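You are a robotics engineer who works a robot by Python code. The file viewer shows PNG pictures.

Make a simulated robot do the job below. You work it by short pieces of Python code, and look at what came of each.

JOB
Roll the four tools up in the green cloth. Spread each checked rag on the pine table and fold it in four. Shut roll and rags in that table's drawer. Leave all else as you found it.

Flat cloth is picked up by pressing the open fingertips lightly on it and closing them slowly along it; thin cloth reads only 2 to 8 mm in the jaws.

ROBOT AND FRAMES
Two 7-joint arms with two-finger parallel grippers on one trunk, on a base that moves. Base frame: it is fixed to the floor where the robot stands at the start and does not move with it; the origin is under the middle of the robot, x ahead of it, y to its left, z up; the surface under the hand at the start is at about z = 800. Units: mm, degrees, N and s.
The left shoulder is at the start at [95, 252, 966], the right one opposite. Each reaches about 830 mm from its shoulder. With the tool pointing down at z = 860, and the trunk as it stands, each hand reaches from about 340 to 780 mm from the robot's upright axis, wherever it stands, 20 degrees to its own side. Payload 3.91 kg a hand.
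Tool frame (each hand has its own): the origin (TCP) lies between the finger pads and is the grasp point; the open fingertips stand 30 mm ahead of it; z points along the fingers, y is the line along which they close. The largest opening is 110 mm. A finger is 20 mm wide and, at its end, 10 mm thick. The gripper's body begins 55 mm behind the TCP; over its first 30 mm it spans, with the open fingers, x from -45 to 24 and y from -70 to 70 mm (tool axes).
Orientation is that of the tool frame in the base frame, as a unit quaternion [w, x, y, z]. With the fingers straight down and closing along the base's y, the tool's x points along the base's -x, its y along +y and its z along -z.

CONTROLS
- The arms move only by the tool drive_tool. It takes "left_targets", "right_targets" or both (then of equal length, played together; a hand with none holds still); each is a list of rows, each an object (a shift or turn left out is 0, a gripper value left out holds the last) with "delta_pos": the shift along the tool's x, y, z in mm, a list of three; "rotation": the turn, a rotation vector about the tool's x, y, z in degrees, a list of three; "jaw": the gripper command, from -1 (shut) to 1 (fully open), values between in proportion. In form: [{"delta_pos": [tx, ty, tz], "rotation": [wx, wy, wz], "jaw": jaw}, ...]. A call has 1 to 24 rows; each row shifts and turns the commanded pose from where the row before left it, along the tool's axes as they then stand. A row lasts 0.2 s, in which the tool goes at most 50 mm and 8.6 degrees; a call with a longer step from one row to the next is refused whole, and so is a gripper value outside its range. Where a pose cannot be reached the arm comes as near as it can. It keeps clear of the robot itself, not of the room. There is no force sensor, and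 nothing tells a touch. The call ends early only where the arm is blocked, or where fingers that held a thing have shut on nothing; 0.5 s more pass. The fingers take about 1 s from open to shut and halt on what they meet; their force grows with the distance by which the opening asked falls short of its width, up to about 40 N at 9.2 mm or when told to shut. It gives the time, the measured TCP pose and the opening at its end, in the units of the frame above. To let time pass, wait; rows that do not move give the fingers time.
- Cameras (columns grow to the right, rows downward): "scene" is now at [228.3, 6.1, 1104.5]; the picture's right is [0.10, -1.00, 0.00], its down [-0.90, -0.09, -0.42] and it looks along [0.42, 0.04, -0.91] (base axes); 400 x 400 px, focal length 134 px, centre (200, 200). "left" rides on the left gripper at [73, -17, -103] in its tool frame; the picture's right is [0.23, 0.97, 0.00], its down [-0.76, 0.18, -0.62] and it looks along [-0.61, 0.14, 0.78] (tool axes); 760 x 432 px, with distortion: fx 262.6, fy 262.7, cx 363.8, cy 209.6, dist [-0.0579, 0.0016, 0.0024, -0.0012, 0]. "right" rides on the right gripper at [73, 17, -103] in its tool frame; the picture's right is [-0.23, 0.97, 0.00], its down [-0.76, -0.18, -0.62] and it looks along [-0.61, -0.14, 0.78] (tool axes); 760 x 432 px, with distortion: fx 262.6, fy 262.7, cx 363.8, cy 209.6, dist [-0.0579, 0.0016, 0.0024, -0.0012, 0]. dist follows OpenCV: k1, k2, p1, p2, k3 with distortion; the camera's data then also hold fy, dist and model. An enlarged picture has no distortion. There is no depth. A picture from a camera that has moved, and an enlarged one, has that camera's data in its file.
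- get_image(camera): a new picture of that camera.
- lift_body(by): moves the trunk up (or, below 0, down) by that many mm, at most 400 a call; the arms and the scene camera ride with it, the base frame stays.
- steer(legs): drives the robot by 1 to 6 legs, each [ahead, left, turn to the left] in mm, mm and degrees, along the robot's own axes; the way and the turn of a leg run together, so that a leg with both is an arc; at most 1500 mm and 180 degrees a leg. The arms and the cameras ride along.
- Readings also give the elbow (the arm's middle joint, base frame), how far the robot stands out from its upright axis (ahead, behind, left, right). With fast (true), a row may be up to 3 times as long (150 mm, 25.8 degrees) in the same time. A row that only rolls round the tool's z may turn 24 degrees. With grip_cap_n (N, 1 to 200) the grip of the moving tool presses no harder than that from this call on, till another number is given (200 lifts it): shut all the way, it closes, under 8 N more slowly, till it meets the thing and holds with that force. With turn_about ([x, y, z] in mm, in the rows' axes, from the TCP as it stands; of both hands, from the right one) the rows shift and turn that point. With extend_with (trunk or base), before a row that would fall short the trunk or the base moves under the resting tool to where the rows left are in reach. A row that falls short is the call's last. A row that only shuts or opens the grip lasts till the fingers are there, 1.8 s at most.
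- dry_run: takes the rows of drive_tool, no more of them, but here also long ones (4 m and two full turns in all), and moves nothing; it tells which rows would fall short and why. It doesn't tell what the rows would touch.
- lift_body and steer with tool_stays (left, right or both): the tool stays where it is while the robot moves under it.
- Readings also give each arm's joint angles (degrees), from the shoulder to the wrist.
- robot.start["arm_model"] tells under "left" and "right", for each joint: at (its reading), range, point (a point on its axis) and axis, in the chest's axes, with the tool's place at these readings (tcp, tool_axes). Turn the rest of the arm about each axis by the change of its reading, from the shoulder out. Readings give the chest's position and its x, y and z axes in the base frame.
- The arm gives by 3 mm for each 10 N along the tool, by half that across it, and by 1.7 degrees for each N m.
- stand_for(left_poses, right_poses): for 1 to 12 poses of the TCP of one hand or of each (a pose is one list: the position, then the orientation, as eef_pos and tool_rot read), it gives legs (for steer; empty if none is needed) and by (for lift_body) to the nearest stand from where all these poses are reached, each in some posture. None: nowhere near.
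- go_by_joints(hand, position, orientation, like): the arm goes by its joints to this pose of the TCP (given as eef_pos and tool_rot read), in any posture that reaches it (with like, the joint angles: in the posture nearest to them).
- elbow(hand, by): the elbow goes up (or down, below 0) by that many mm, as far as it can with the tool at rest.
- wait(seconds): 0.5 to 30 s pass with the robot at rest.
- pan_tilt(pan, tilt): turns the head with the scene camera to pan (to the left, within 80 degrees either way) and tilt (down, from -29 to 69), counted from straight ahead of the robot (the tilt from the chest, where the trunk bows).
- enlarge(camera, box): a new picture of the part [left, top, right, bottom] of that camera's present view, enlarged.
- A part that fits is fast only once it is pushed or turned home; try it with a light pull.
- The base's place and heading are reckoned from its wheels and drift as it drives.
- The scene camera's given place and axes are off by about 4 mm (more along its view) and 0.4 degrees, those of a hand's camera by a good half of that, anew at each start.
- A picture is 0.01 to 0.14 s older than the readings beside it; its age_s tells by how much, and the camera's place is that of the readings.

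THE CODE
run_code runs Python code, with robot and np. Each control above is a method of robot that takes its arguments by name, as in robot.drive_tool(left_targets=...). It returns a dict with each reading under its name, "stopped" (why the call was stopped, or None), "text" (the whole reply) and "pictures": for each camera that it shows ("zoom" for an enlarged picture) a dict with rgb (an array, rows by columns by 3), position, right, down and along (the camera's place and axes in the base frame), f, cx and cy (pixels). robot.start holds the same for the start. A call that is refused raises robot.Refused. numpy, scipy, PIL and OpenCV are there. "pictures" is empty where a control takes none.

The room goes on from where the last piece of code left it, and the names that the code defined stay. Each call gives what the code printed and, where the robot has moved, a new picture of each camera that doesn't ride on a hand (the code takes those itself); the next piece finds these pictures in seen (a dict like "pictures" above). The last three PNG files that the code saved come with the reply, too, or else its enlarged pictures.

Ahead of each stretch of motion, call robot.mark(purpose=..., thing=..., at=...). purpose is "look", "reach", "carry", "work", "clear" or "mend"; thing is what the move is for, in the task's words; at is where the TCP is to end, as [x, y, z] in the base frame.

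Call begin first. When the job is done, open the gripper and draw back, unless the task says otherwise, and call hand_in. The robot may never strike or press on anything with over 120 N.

Request:
begin()

```text
The code runs in /workdir/runs/start0.
t: 0.0
left_eef_pos: [537.0, 263.9, 877.9]
left_tool_rot: [-0.004, 0.001, 1.0, 0.002]
left_opening: 110.2
left_joint angles: [142.1, 49.3, -92.2, 100.7, 101.2, -97.3, 51.9]
left_elbow: [327.1, 485.0, 1025.1]
right_eef_pos: [553.4, -260.6, 873.7]
right_tool_rot: [0.004, 0.001, 1.0, 0.002]
right_opening: 110.2
right_joint angles: [140.2, 47.5, -90.7, 97.5, 99.4, -97.0, 50.7]
right_elbow: [335.9, -477.1, 1020.2]
trunk travel left (down, up): [-225.0, 289.0]
robot x, y, heading: [-0.8, -0.0, 0.2]
stands out: [600.0, 320.0, 550.0, 540.0]
chest position: [79.3, 0.1, 978.5]
chest axes: [[0.7926, 0.0, -0.6097], [0.0, 1.0, 0.0], [0.6097, 0.0, 0.7926]]
head pan, tilt: [5.7, 65.0]
at 0 s; pictures: scene
```

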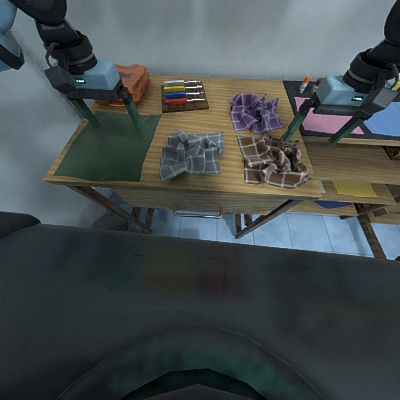

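```python
import numpy as np, cv2, json
from PIL import Image
print(robot.start.keys())
print(robot.start['text'])
print(robot.start['arm_model'])
def save(p,name,scale=1):
    im=Image.fromarray(p['rgb'])
    if scale!=1: im=im.resize((int(im.width*scale),int(im.height*scale)),Image.LANCZOS)
    im.save(name)
r=robot.enlarge(camera='scene',box=[30,40,330,240])
print(r['text'])
z=r['pictures']['zoom']; print({k:v for k,v in z.items() if k!='rgb'}, z['rgb'].shape)
save(z,'z.png')
l=robot.get_image(camera='left')['pictures']['left']; save(l,'l.png')
rr=robot.get_image(camera='right')['pictures']['right']; save(rr,'r.png')
print({k:v for k,v in l.items() if k!='rgb'})
print({k:v for k,v in rr.items() if k!='rgb'})
```

```text
dict_keys(['stopped', 'text', 't', 'left_eef_pos', 'left_tool_rot', 'left_opening', 'left_joint angles', 'left_elbow', 'right_eef_pos', 'right_tool_rot', 'right_opening', 'right_joint angles', 'right_elbow', 'trunk travel left (down, up)', 'robot x, y, heading', 'stands out', 'chest position', 'chest axes', 'head pan, tilt', 'pictures', 'arm_model'])
t: 0.0
left_eef_pos: [537.0, 263.9, 877.9]
left_tool_rot: [-0.004, 0.001, 1.0, 0.002]
left_opening: 110.2
left_joint angles: [142.1, 49.3, -92.2, 100.7, 101.2, -97.3, 51.9]
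left_elbow: [327.1, 485.0, 1025.1]
right_eef_pos: [553.4, -260.6, 873.7]
right_tool_rot: [0.004, 0.001, 1.0, 0.002]
right_opening: 110.2
right_joint angles: [140.2, 47.5, -90.7, 97.5, 99.4, -97.0, 50.7]
right_elbow: [335.9, -477.1, 1020.2]
trunk travel left (down, up): [-225.0, 289.0]
robot x, y, heading: [-0.8, -0.0, 0.2]
stands out: [600.0, 320.0, 550.0, 540.0]
chest position: [79.3, 0.1, 978.5]
chest axes: [[0.7926, 0.0, -0.6097], [0.0, 1.0, 0.0], [0.6097, 0.0, 0.7926]]
head pan, tilt: [5.7, 65.0]
{'left': {'at': [142.09, 49.28, -92.15, 100.74, 101.18, -97.26, 51.88], 'range': [[-66.0, 170.0], [-23.0, 147.0], [-147.0, 147.0], [2.0, 144.0], [-164.0, 164.0], [-115.0, 115.0], [-172.0, 172.0]], 'point': [[20.0, 182.0, 0.0], [20.0, 252.0, 0.0], [60.0, 327.7, 51.4], [168.3, 484.7, 188.5], [223.3, 426.5, 252.9], [309.3, 263.3, 350.8], [342.6, 263.4, 307.0]], 'axis': [[0.0, -1.0, 0.0], [-0.7889, 0.0, 0.6145], [-0.4008, -0.7579, -0.5146], [0.7709, 0.0245, -0.6365], [-0.4117, 0.7817, -0.4685], [-0.6263, -0.6161, -0.4777], [-0.6048, -0.0027, 0.7964]], 'slides': [False, False, False, False, False, False, False], 'tcp': [424.2, 263.8, 199.5], 'tool_axes': [[-0.7964, 0.0016, -0.6048], [-0.0004, 1.0, 0.0031], [0.6048, 0.0027, -0.7964]]}, 'right': {'at': [140.16, 47.5, -90.75, 97.54, 99.4, -96.96, 50.7], 'range': [[-66.0, 170.0], [-23.0, 147.0], [-147.0, 147.0], [2.0, 144.0], [-164.0, 164.0], [-115.0, 115.0], [-172.0, 172.0]], 'point': [[20.0, -182.0, 0.0], [20.0, -252.0, 0.0], [63.2, -325.6, 51.8], [178.5, -477.1, 189.4], [234.7, -421.0, 254.7], [322.7, -260.9, 355.9], [356.6, -260.8, 312.6]], 'axis': [[0.0, -1.0, 0.0], [0.7678, 0.0, -0.6406], [0.4328, -0.7373, 0.5188], [-0.7616, 0.0088, 0.648], [0.4214, 0.7664, 0.4848], [0.6101, -0.6351, 0.4737], [0.615, 0.0026, -0.7885]], 'slides':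 [False, False, False, False, False, False, False], 'tcp': [439.6, -260.4, 206.1], 'tool_axes': [[-0.7885, 0.0022, -0.615], [0.0001, 1.0, 0.0034], [0.615, 0.0026, -0.7885]]}}
1.33 times; it has an f, cx and cy of its own
{'position': array([ 228.3,    6.1, 1104.5]), 'right': array([ 0.0992, -0.9951,  0.    ]), 'down': array([-0.9015, -0.0899, -0.4234]), 'along': array([ 0.4213,  0.042 , -0.906 ]), 'f': 179.1, 'cx': 226.7, 'cy': 266.7, 'age_s': 0.02} (400, 400, 3)
{'position': array([464.9, 246. , 981.5]), 'right': array([-0.2266,  0.974 ,  0.0044]), 'down': array([0.765 , 0.1752, 0.6196]), 'along': array([ 0.6028,  0.1437, -0.7849]), 'f': 262.6, 'cx': 363.8, 'cy': 209.6, 'fy': 262.7, 'dist': array([-0.0579,  0.0016,  0.0024, -0.0012,  0.    ]), 'model': 'radial', 'age_s': 0.02}
{'position': array([ 479.9, -243.8,  975.5]), 'right': array([0.2284, 0.9735, 0.0048]), 'down': array([ 0.7566, -0.1806,  0.6284]), 'along': array([ 0.6127, -0.1399, -0.7778]), 'f': 262.6, 'cx': 363.8, 'cy': 209.6, 'fy': 262.7, 'dist': array([-0.0579,  0.0016,  0.0024, -0.0012,  0.    ]), 'model': 'radial', 'age_s': 0.037}
at 0 s; pictures: z.png, l.png, r.png
```

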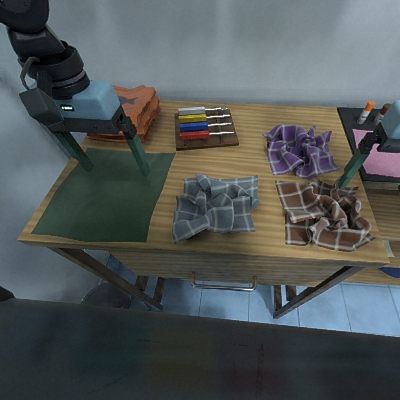

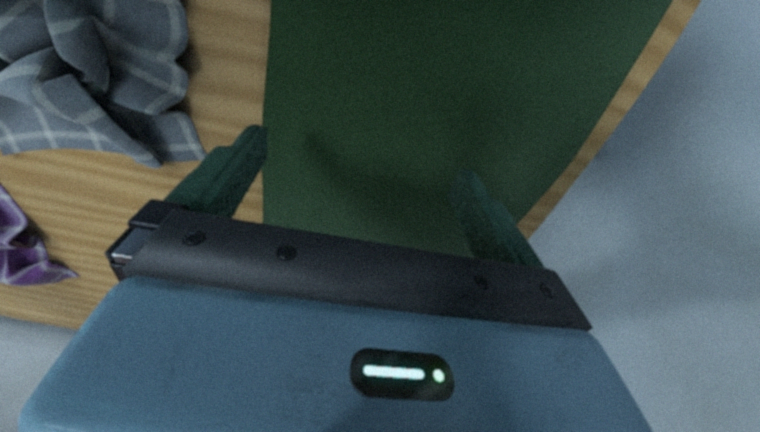

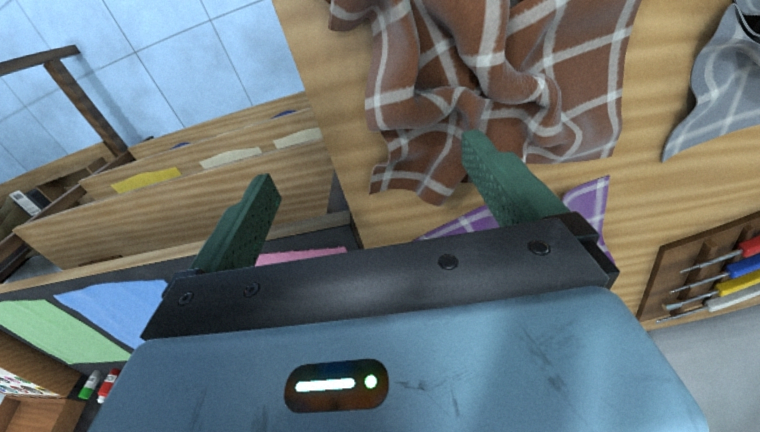

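```python
def proj(p,P):
    P=np.asarray(P,float); d=P-p['position']
    x=d@p['right']; y=d@p['down']; w=d@p['along']
    w=np.where(w>1,w,1e-3)
    x=x/w;y=y/w
    if 'dist' in p and p['dist'] is not None:
        k1,k2,p1,p2,k3=p['dist']; r2=x*x+y*y
        bad=r2>6
        rad=1+k1*r2+k2*r2**2+k3*r2**3
        x,y=x*rad+2*p1*x*y+p2*(r2+2*x*x), y*rad+p1*(r2+2*y*y)+2*p2*x*y
        x=np.where(bad,1e4,x)
    return np.stack([p['cx']+p['f']*x,p['cy']+p.get('fy',p['f'])*y],-1)
def ray(p,u,v):
    x=(u-p['cx'])/p['f']; y=(v-p['cy'])/p.get('fy',p['f'])
    if 'dist' in p and p['dist'] is not None:
        K=np.array([[p['f'],0,p['cx']],[0,p['fy'],p['cy']],[0,0,1]])
        q=cv2.undistortPointsIter(np.array([[[u,v]]],float),K,np.array(p['dist'],float),None,None,(3,50,1e-8)); x,y=q[0,0]
    d=x*p['right']+y*p['down']+p['along']
    return d/np.linalg.norm(d)
def hit(p,u,v,z=800):
    d=ray(p,u,v); o=p['position']; return o+d*(z-o[2])/d[2]
def tri(obs):
    A=np.zeros((3,3));b=np.zeros(3)
    for p,u,v in obs:
        d=ray(p,u,v);M=np.eye(3)-np.outer(d,d);A+=M;b+=M@p['position']
    X=np.linalg.solve(A,b)
    return X,[float(np.linalg.norm(np.cross(X-p['position'],ray(p,u,v)))) for p,u,v in obs]
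def zoom(cam,box):
    return robot.enlarge(camera=cam,box=[int(b) for b in box])['pictures']['zoom']
def ortho(pics,xr=(250,850),yr=(-400,500),z=800,s=1.3,grid=50):
    xs=xr[1]-(np.arange(int((xr[1]-xr[0])*s))+.5)/s; ys=yr[1]-(np.arange(int((yr[1]-yr[0])*s))+.5)/s
    X,Y=np.meshgrid(xs,ys,indexing='ij'); P=np.stack([X,Y,np.full_like(X,z)],-1)
    out=np.zeros(X.shape+(3,),np.float32); W=np.zeros(X.shape,np.float32)
    for p in pics:
        uv=proj(p,P).astype(np.float32); h,w=p['rgb'].shape[:2]
        m=np.minimum(np.minimum(uv[...,0],w-uv[...,0]),np.minimum(uv[...,1],h-uv[...,1])).clip(0,15)
        im=cv2.remap(p['rgb'],uv[...,0]-.5,uv[...,1]-.5,cv2.INTER_CUBIC,borderMode=cv2.BORDER_REPLICATE)
        out+=im*m[...,None]; W+=m
    out=(out/np.maximum(W,1e-6)[...,None]).clip(0,255).astype(np.uint8)
    if grid:
        o=out.copy()
        for x in range(int(np.ceil(xr[0]/grid))*grid,int(xr[1])+1,grid):
            r=int(round((xr[1]-x)*s)); cv2.line(o,(0,r),(o.shape[1],r),(255,255,255),1)
        for y in range(int(np.ceil(yr[0]/grid))*grid,int(yr[1])+1,grid):
            c=int(round((yr[1]-y)*s)); cv2.line(o,(c,0),(c,o.shape[0]),(255,255,255),1)
        out=cv2.addWeighted(o,.22,out,.78,0)
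        for x in range(int(np.ceil(xr[0]/grid))*grid,int(xr[1])+1,grid):
            r=int(round((xr[1]-x)*s)); cv2.putText(out,str(x),(2,r-2),0,.42,(255,255,0),1,cv2.LINE_AA)
        for y in range(int(np.ceil(yr[0]/grid))*grid,int(yr[1])+1,grid):
            c=int(round((yr[1]-y)*s)); cv2.putText(out,str(y),(c+2,12),0,.42,(255,255,0),1,cv2.LINE_AA)
    return out
def tiles(xr,yr,z=800,size=80):
    p=robot.get_image(camera='scene')['pictures']['scene']
    X,Y=np.meshgrid(np.linspace(*xr,30),np.linspace(*yr,30)); uv=proj(p,np.stack([X,Y,np.full_like(X,z)],-1)).reshape(-1,2)
    uv=uv[(uv>=0).all(1)&(uv<=400).all(1)]
    lo=np.maximum(uv.min(0)-3,0); hi=np.minimum(uv.max(0)+3,400); out=[]
    st=size-6
    for u in np.arange(lo[0],max(hi[0]-6,lo[0]+1),st):
        for v in np.arange(lo[1],max(hi[1]-6,lo[1]+1),st):
            u0=min(u,400-size);v0=min(v,400-size)
            if ((uv[:,0]>u0-8)&(uv[:,0]<u0+size+8)&(uv[:,1]>v0-8)&(uv[:,1]<v0+size+8)).any():
                out.append(zoom('scene',[u0,v0,u0+size,v0+size]))
    return out
def gam(a,g=0.75): return (255*(a/255.)**g).astype(np.uint8)
def top(name='top.png',xr=(250,850),yr=(-400,500),z=800,s=1.3,grid=50,size=80,g=0.8):
    global T
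    T=tiles(xr,yr,z,size); Image.fromarray(gam(ortho(T,xr,yr,z,s,grid),g)).save(name); return T
T0=top(xr=(250,900),yr=(-450,550))
print(len(T0))
save(zoom('scene',[150,65,220,135]),'tools.png',2)
save(zoom('scene',[150,160,250,260]),'drawer.png',2)
```

```text
18
at 0 s; pictures: top.png, tools.png, drawer.png
```

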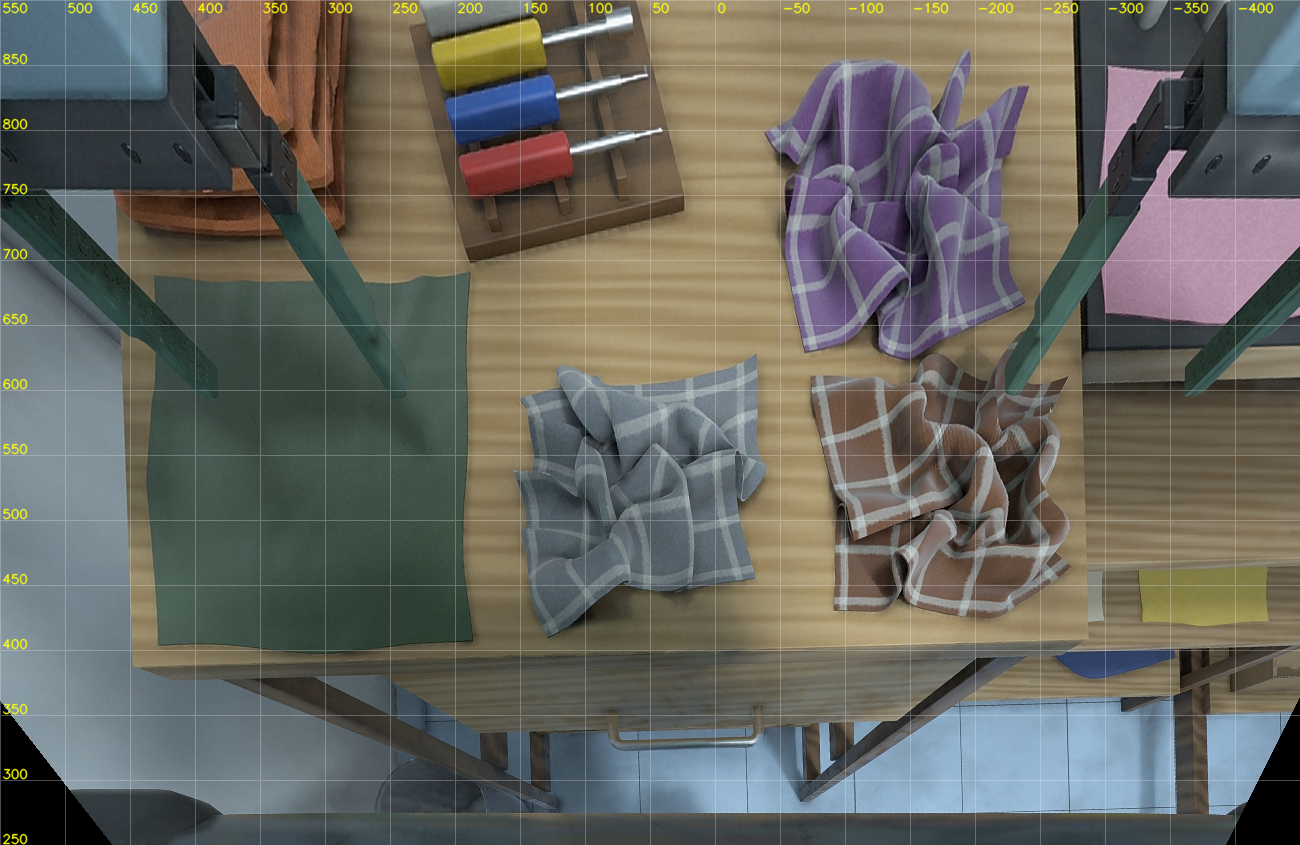

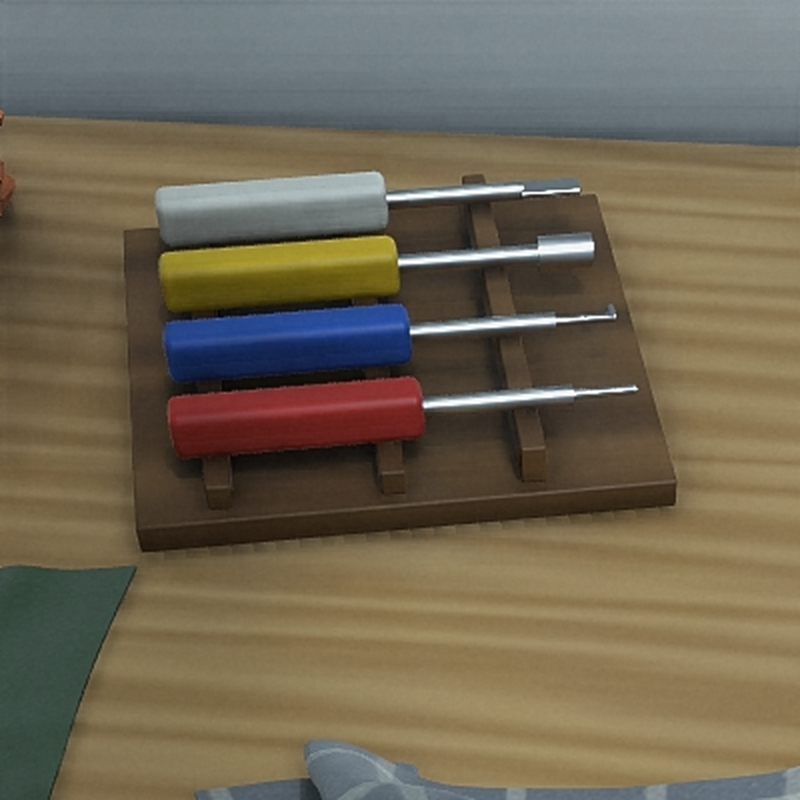

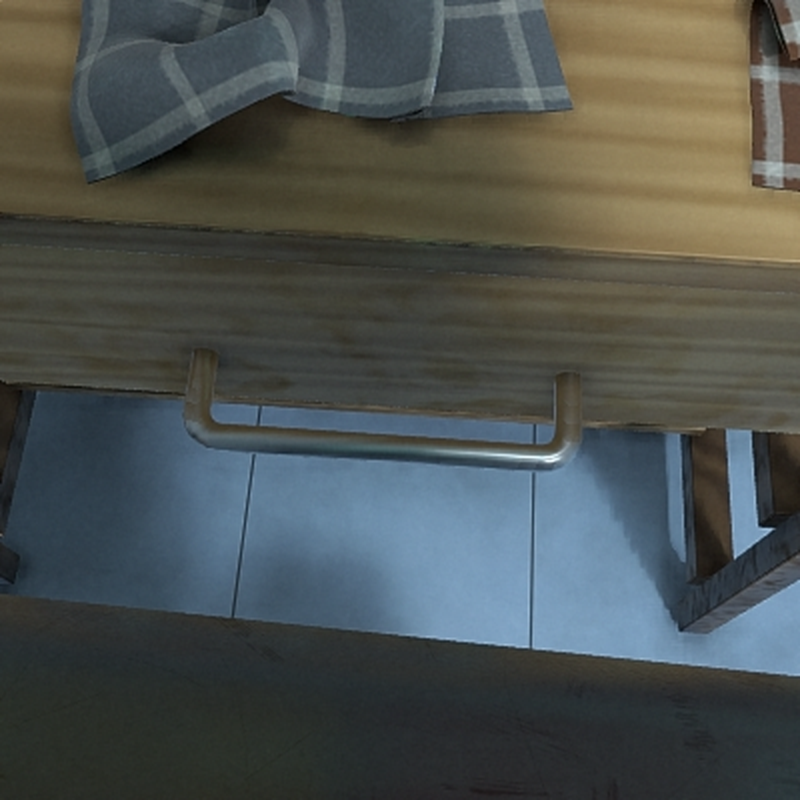

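```python
T0=top('top.png',xr=(350,1100),yr=(-450,600),s=1.1)
save(zoom('scene',[80,45,170,135]),'a.png',2)
save(zoom('scene',[260,60,400,260]),'b.png',2)
```

```text
at 0 s; pictures: top.png, a.png, b.png
```

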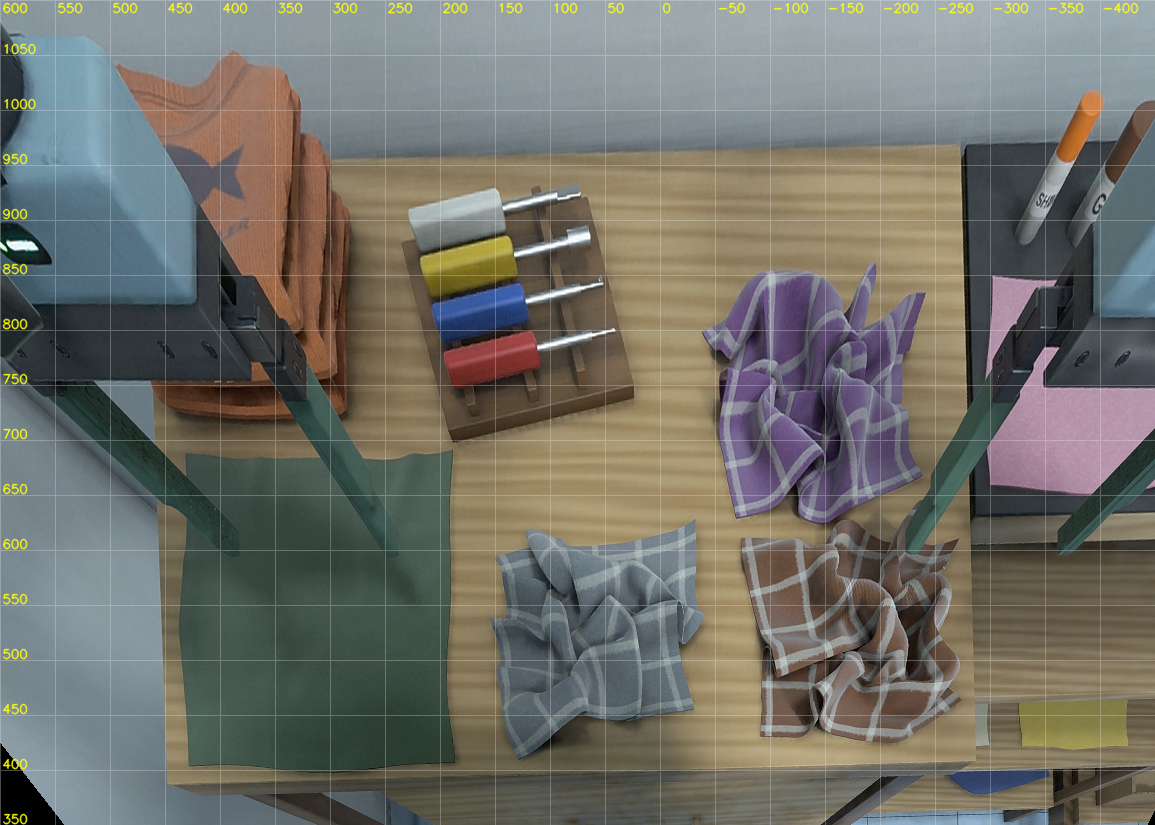

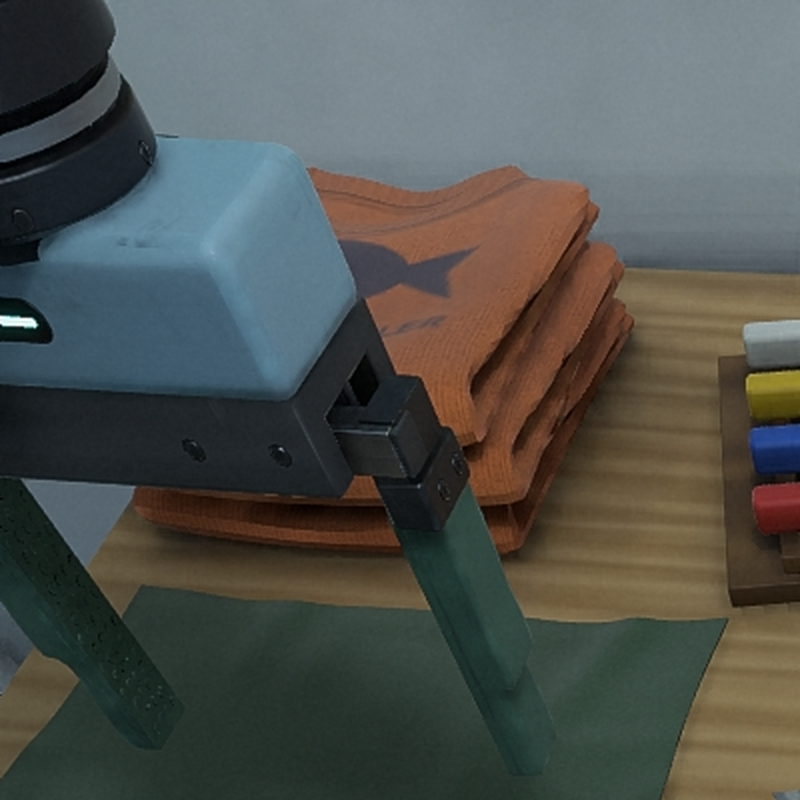

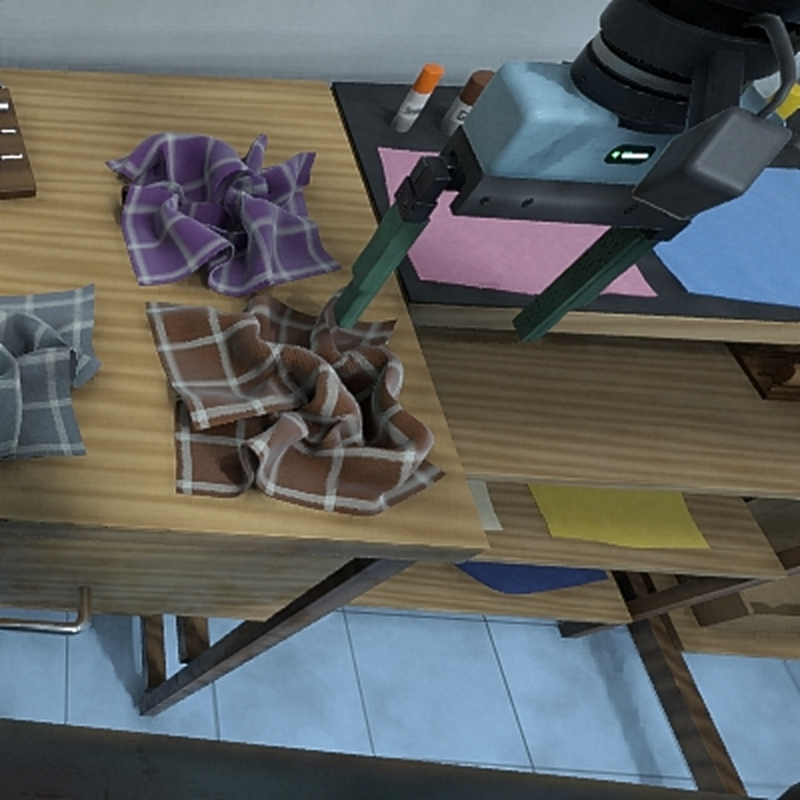

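```python
def htiles(cam,size=190):
    out=[]
    for u in range(0,760-20,size-20):
        for v in range(0,432-20,size-20):
            u0=min(u,760-size);v0=min(v,432-size)
            out.append(zoom(cam,[u0,v0,u0+size,v0+size]))
    return out
TR=htiles('right'); TL=htiles('left')
a=ortho(TR,(450,800),(-320,130),800,2); b=ortho(T0,(450,800),(-320,130),800,2)
Image.fromarray(gam(np.hstack([a,b]))).save('a.png')
a=ortho(TL,(450,800),(0,470),800,2); b=ortho(T0,(450,800),(0,470),800,2)
Image.fromarray(gam(np.hstack([a,b]))).save('b.png')
```

```text
at 0 s; pictures: a.png, b.png
```

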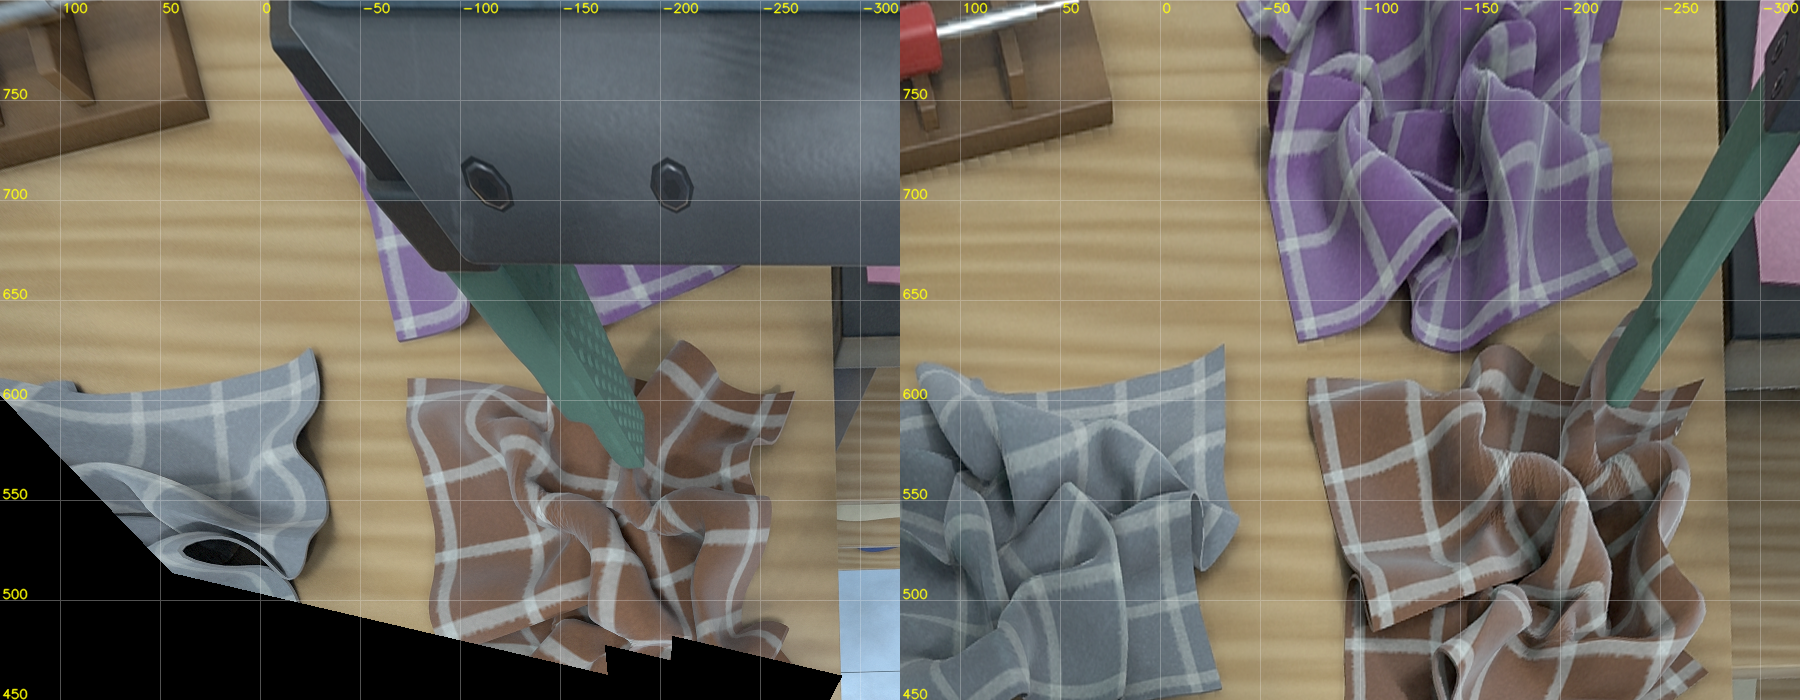

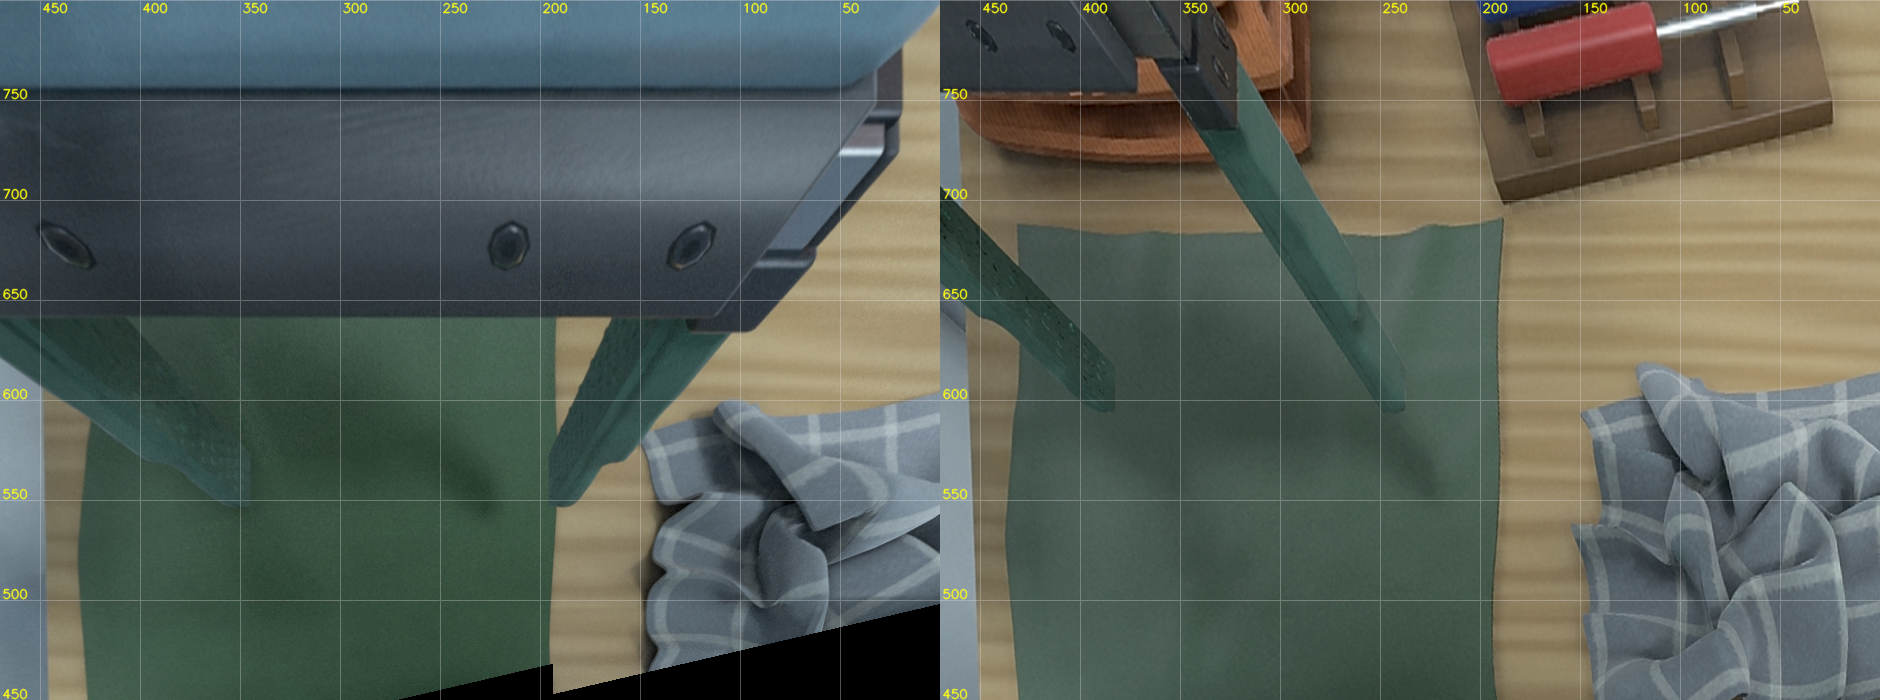

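```python
S0=robot.get_image(camera='scene')['pictures']['scene']
Ztools0=zoom('scene',[150,65,220,135]); Zdrawer0=zoom('scene',[150,160,250,260])
robot.mark(purpose='look',thing='room beside the pine table',at=[537,264,878])
r=robot.pan_tilt(pan=50,tilt=45)
print(r['text'])
S1=robot.get_image(camera='scene')['pictures']['scene']
print({k:v for k,v in S1.items() if k!='rgb'})
TS1=[zoom('scene',[u,v,u+134,v+134]) for v in (0,133,266) for u in (0,133,266)]
im=np.vstack([np.hstack([t['rgb'] for t in TS1[i*3:i*3+3]]) for i in range(3)])
Image.fromarray(gam(im,.7)).save('a.png')
```

```text
t: 1.5
left_eef_pos: [537.0, 263.9, 877.9]
left_tool_rot: [-0.004, 0.001, 1.0, 0.002]
left_opening: 110.2
left_joint angles: [142.1, 49.3, -92.2, 100.7, 101.2, -97.3, 51.9]
left_elbow: [327.1, 485.0, 1025.1]
right_eef_pos: [553.4, -260.6, 873.7]
right_tool_rot: [0.004, 0.001, 1.0, 0.002]
right_opening: 110.2
right_joint angles: [140.2, 47.5, -90.7, 97.5, 99.4, -97.0, 50.7]
right_elbow: [335.9, -477.1, 1020.2]
trunk travel left (down, up): [-225.0, 289.0]
robot x, y, heading: [-0.8, -0.0, 0.2]
stands out: [600.0, 320.0, 550.0, 540.0]
chest position: [79.3, 0.1, 978.5]
chest axes: [[0.7926, 0.0, -0.6097], [0.0, 1.0, 0.0], [0.6097, 0.0, 0.7926]]
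head pan, tilt: [50.0, 45.0]
{'position': array([ 220.2,   63. , 1129.8]), 'right': array([ 0.7665, -0.6422,  0.    ]), 'down': array([-0.4539, -0.5417, -0.7074]), 'along': array([ 0.4543,  0.5423, -0.7068]), 'f': 134.3, 'cx': 200.0, 'cy': 200.0, 'age_s': 0.04}
at 2 s; pictures: scene, a.png
```

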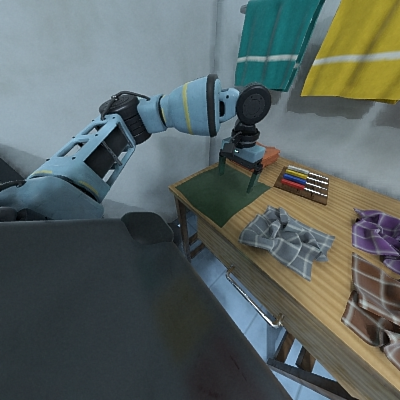

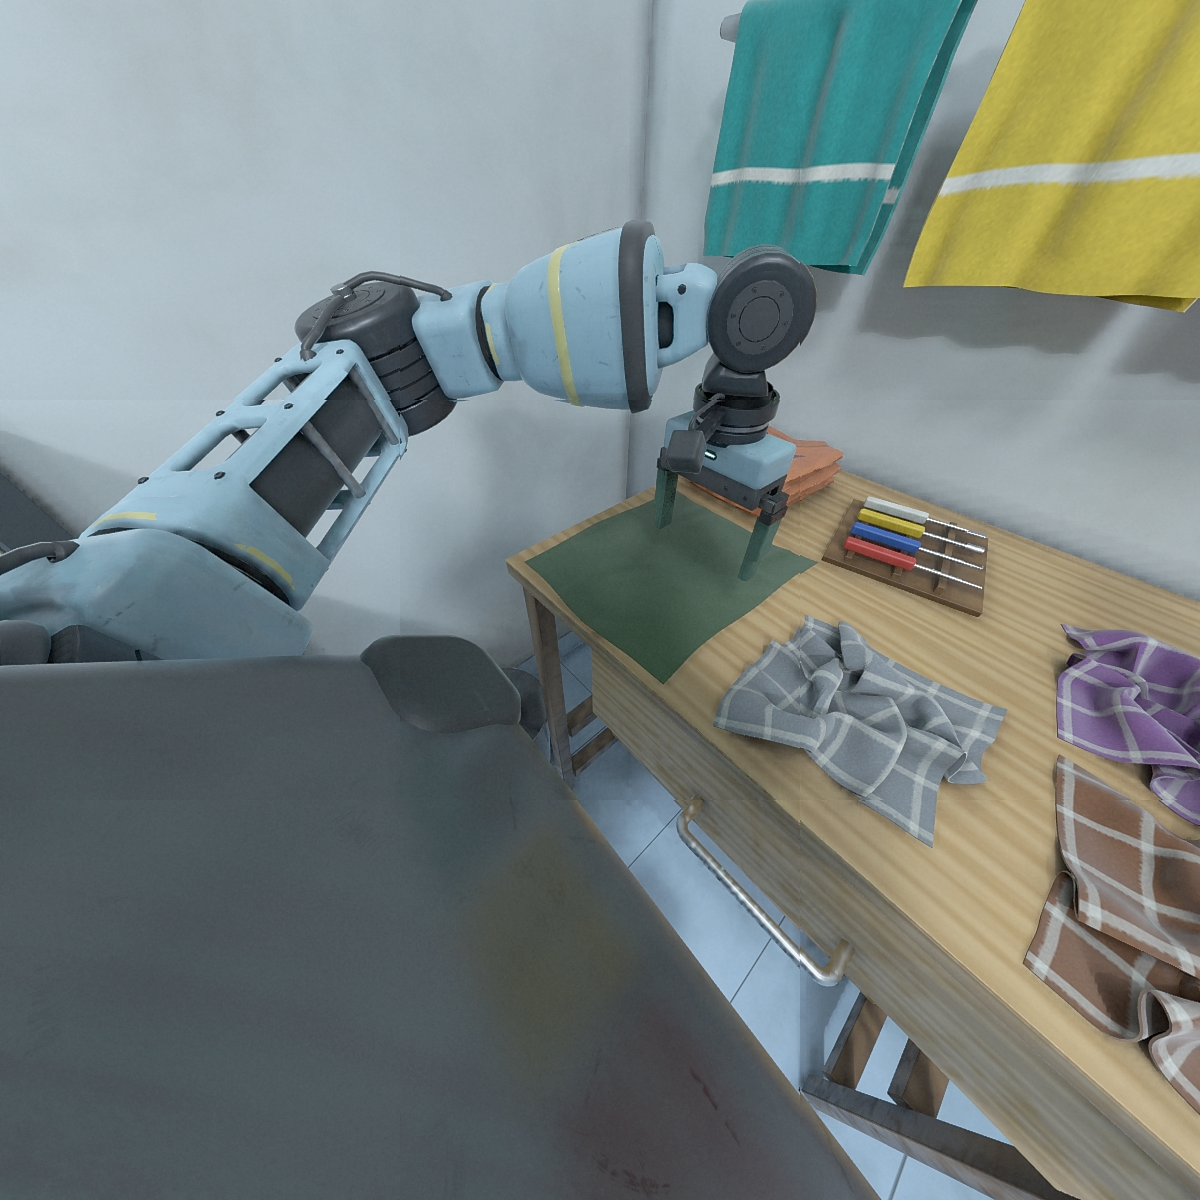

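```python
Ztools1=zoom('scene',[268,152,335,219]); save(Ztools1,'a.png',2)
Zdrawer1=zoom('scene',[200,250,300,350]); save(Zdrawer1,'b.png',2)
Zleft1=zoom('scene',[150,180,230,270]); Image.fromarray(gam(Zleft1['rgb'],.6)).resize((800,800),Image.LANCZOS).save('c.png')
def hitp(p,u,v,ax,val):
    d=ray(p,u,v); o=p['position']; return o+d*(val-o[ax])/d[ax]
print('corner',hitp(S1,628/3,490/3,0,975),hitp(S1,652/3,20/3,0,975))
for u,v in [(705,255),(865,275),(905,287),(1190,310)]: print('towel',hitp(S1,u/3,v/3,0,900),hitp(S1,u/3,v/3,0,950))
print('floor/wall',hit(S1,570/3,635/3,0), 'tablecorner',hit(S1,506/3,561/3))
T1=top('d.png',xr=(350,1000),yr=(-300,500),s=1.3)
Image.fromarray(gam(Zleft1['rgb'],.6)).resize((800,800),Image.LANCZOS).save('c.png');save(Ztools1,'a.png',2);save(Zdrawer1,'b.png',2)
```

```text
corner [975.         834.61971393 515.83499264] [ 975.          838.1804513  1324.68380369]
towel [ 900.          609.84290956 1063.91519396] [ 950.          650.06377669 1059.06929766]
towel [ 900.          348.79322107 1059.9131512 ] [ 950.          369.81361097 1054.77290047]
towel [ 900.          296.74827289 1052.74070163] [ 950.          313.94070249 1047.07290975]
towel [ 900.           60.06387828 1059.21979405] [ 950.           59.84792346 1054.02854619]
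floor/wall [746.37868515 861.63122965   0.        ] tablecorner [385.22568457 447.69117385 800.        ]
at 2 s; pictures: c.png, a.png, b.png
```

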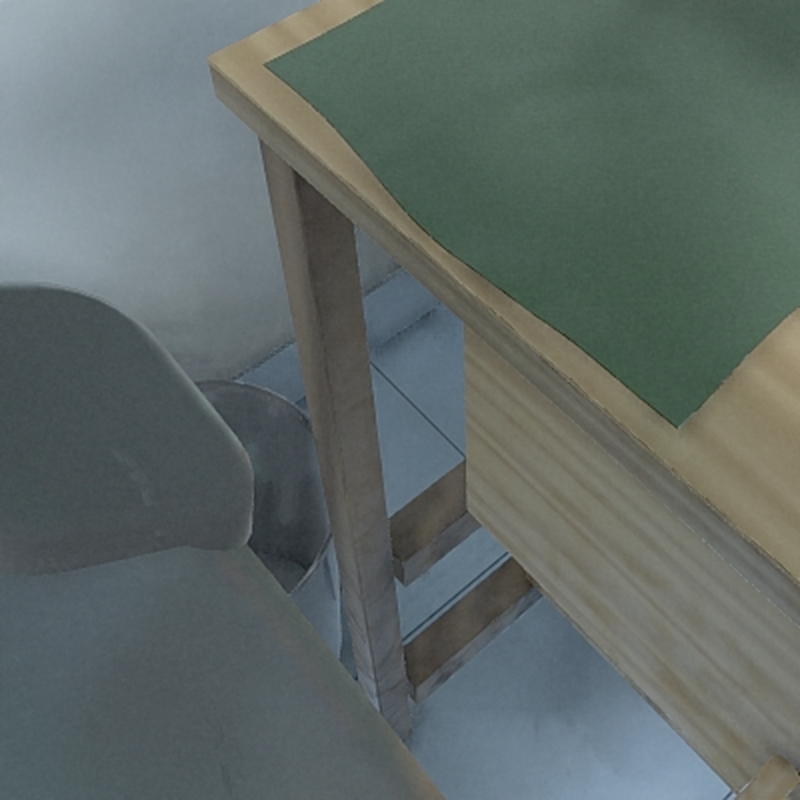

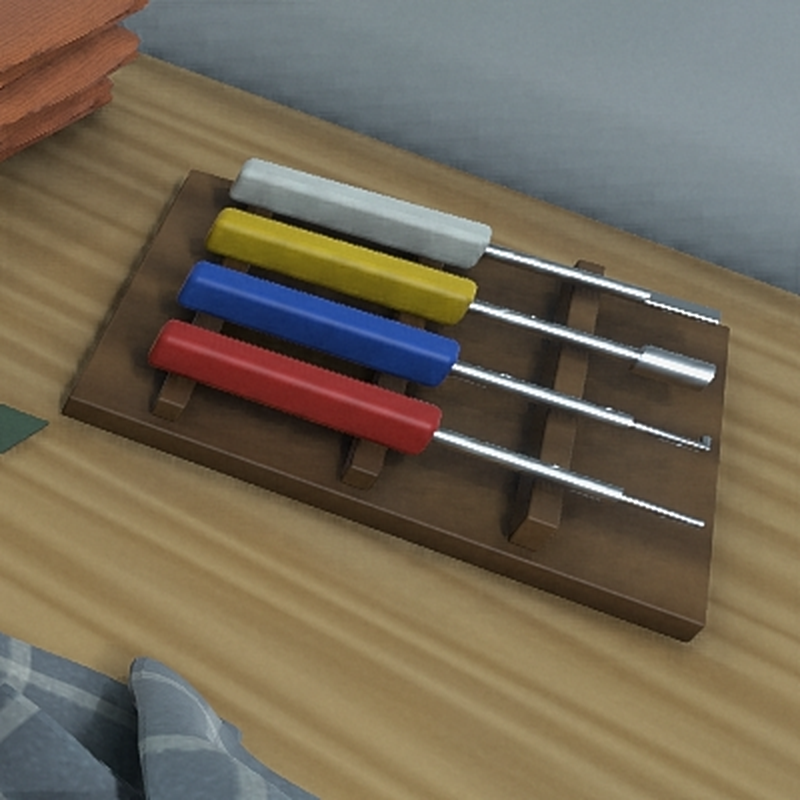

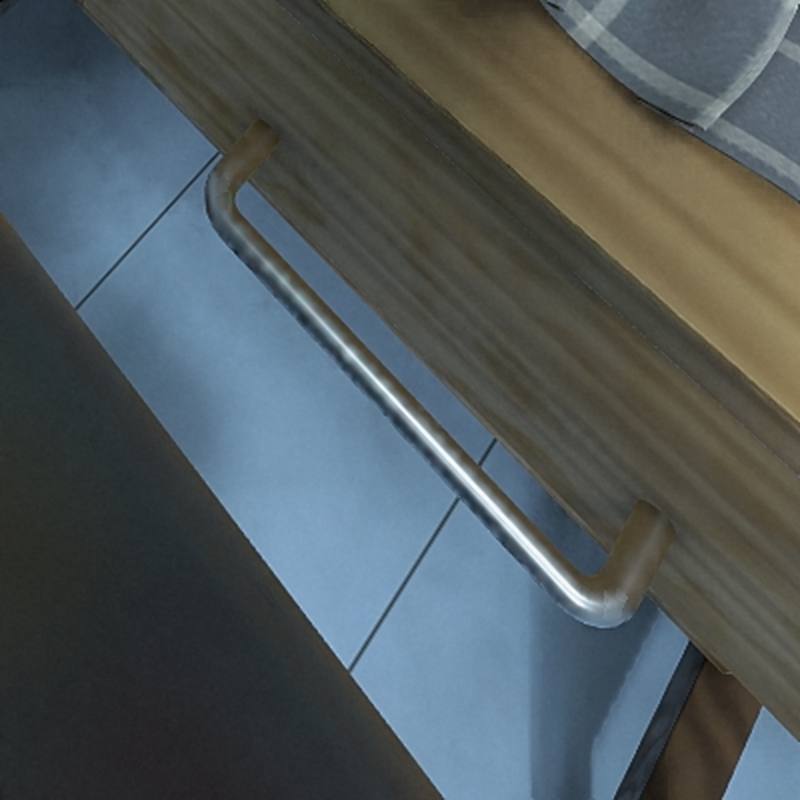

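View /workdir/runs/start0/d.png

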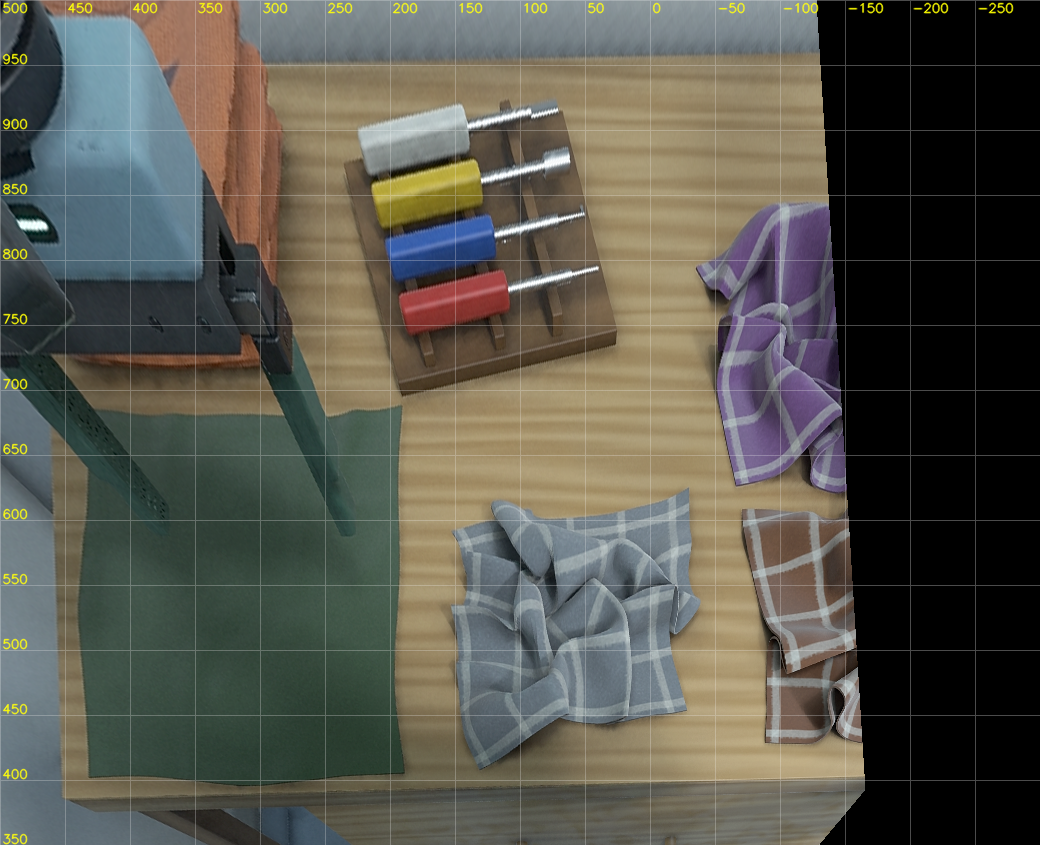

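```python
np.set_printoptions(precision=1,suppress=True,linewidth=150)
def t2(a,b,pa,pb): return tri([(a,pa[0]/2,pa[1]/2),(b,pb[0]/2,pb[1]/2)])
for n,pa,pb in [('redtip',(637,388),(703,524)),('redneck',(423,405),(435,433)),('blueneck',(411,331),(453,367)),('yelneck',(399,262),(470,305)),('whneck',(388,197),(486,251)),('rackL',(141,551),(63,414)),('rackR',(675,503),(692,641)),('rackRtop',(675,483),(703,623))]:
    print(n,t2(Ztools0,Ztools1,pa,pb))
for n,pa,pb in [('hL',(204,352),(266,130)),('hR',(568,376),(657,513)),('hLc',(202,432),(222,205)),('hRc',(566,455),(606,602))]:
    print(n,t2(Zdrawer0,Zdrawer1,pa,pb))
print('drawer left bottom', hitp(Zleft1,467/2,510/2,0,395),'top',hitp(Zleft1,464/2,322/2,0,395))
print('leg bottom',hit(Zleft1,410/2,745/2,0),'leg top',hit(Zleft1,262/2,140/2,780))
for z in (200,250,300,350): print('bin',hit(Zleft1,330/2,500/2,z),hit(Zleft1,225/2,382/2,z),hit(Zleft1,290/2,592/2,z))
# right cam view of tools
print(proj(rr,[[730,110,830],[745,40,830]]))
Zr=zoom('right',[630,200,760,330]); save(Zr,'a.png',2)
Image.fromarray(gam(zoom('scene',[200,280,400,400])['rgb'],.6)).resize((800,800),Image.LANCZOS).save('b.png')
```

```text
redtip (array([780.2,  40.1, 809.4]), [1.2825467011083567, 1.2825467011084581])
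redneck (array([758.5, 107.1, 812.6]), [1.1585675291746713, 1.1585675291746522])
blueneck (array([798.8, 117. , 812.5]), [1.4599538976394248, 1.459953897639322])
yelneck (array([840.9, 127.3, 811.7]), [1.450776515604415, 1.4507765156042933])
whneck (array([874.2, 135.9, 814.9]), [1.7540886475660917, 1.7540886475661468])
rackL (array([709.4, 193.5, 791.6]), [1.0256509910176805, 1.0256509910176277])
rackR (array([752.8,  24.5, 790.8]), [0.9338329158728165, 0.9338329158728971])
rackRtop (array([760. ,  25.1, 793. ]), [0.8908669252339094, 0.8908669252338561])
hL (array([413.8, 116. , 647.6]), [1.577229777844004, 1.5772297778440758])
hR (array([420.4, -52.4, 644.8]), [0.9035284532731614, 0.9035284532732532])
hLc (array([373.2, 107.7, 657.6]), [0.4208892459742359, 0.42088924597425814])
hRc (array([385.6, -53.5, 639.9]), [0.6539712225101375, 0.6539712225100589])
drawer left bottom [395.  287.5 626.7] top [395.  286.4 768.7]
leg bottom [423.9 417.6   0. ] leg top [385.3 411.3 780. ]
bin [458.2 561.7 200. ] [453.  727.4 200. ] [385.4 513.4 200. ]
bin [445.4 534.9 250. ] [440.5 691.7 250. ] [376.5 489.2 250. ]
bin [432.6 508.1 300. ] [428. 656. 300.] [367.6 465.  300. ]
bin [419.8 481.3 350. ] [415.5 620.3 350. ] [358.7 440.8 350. ]
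[[758.8 245.3]
 [693.8 267.9]]
at 2 s; pictures: a.png, b.png
```

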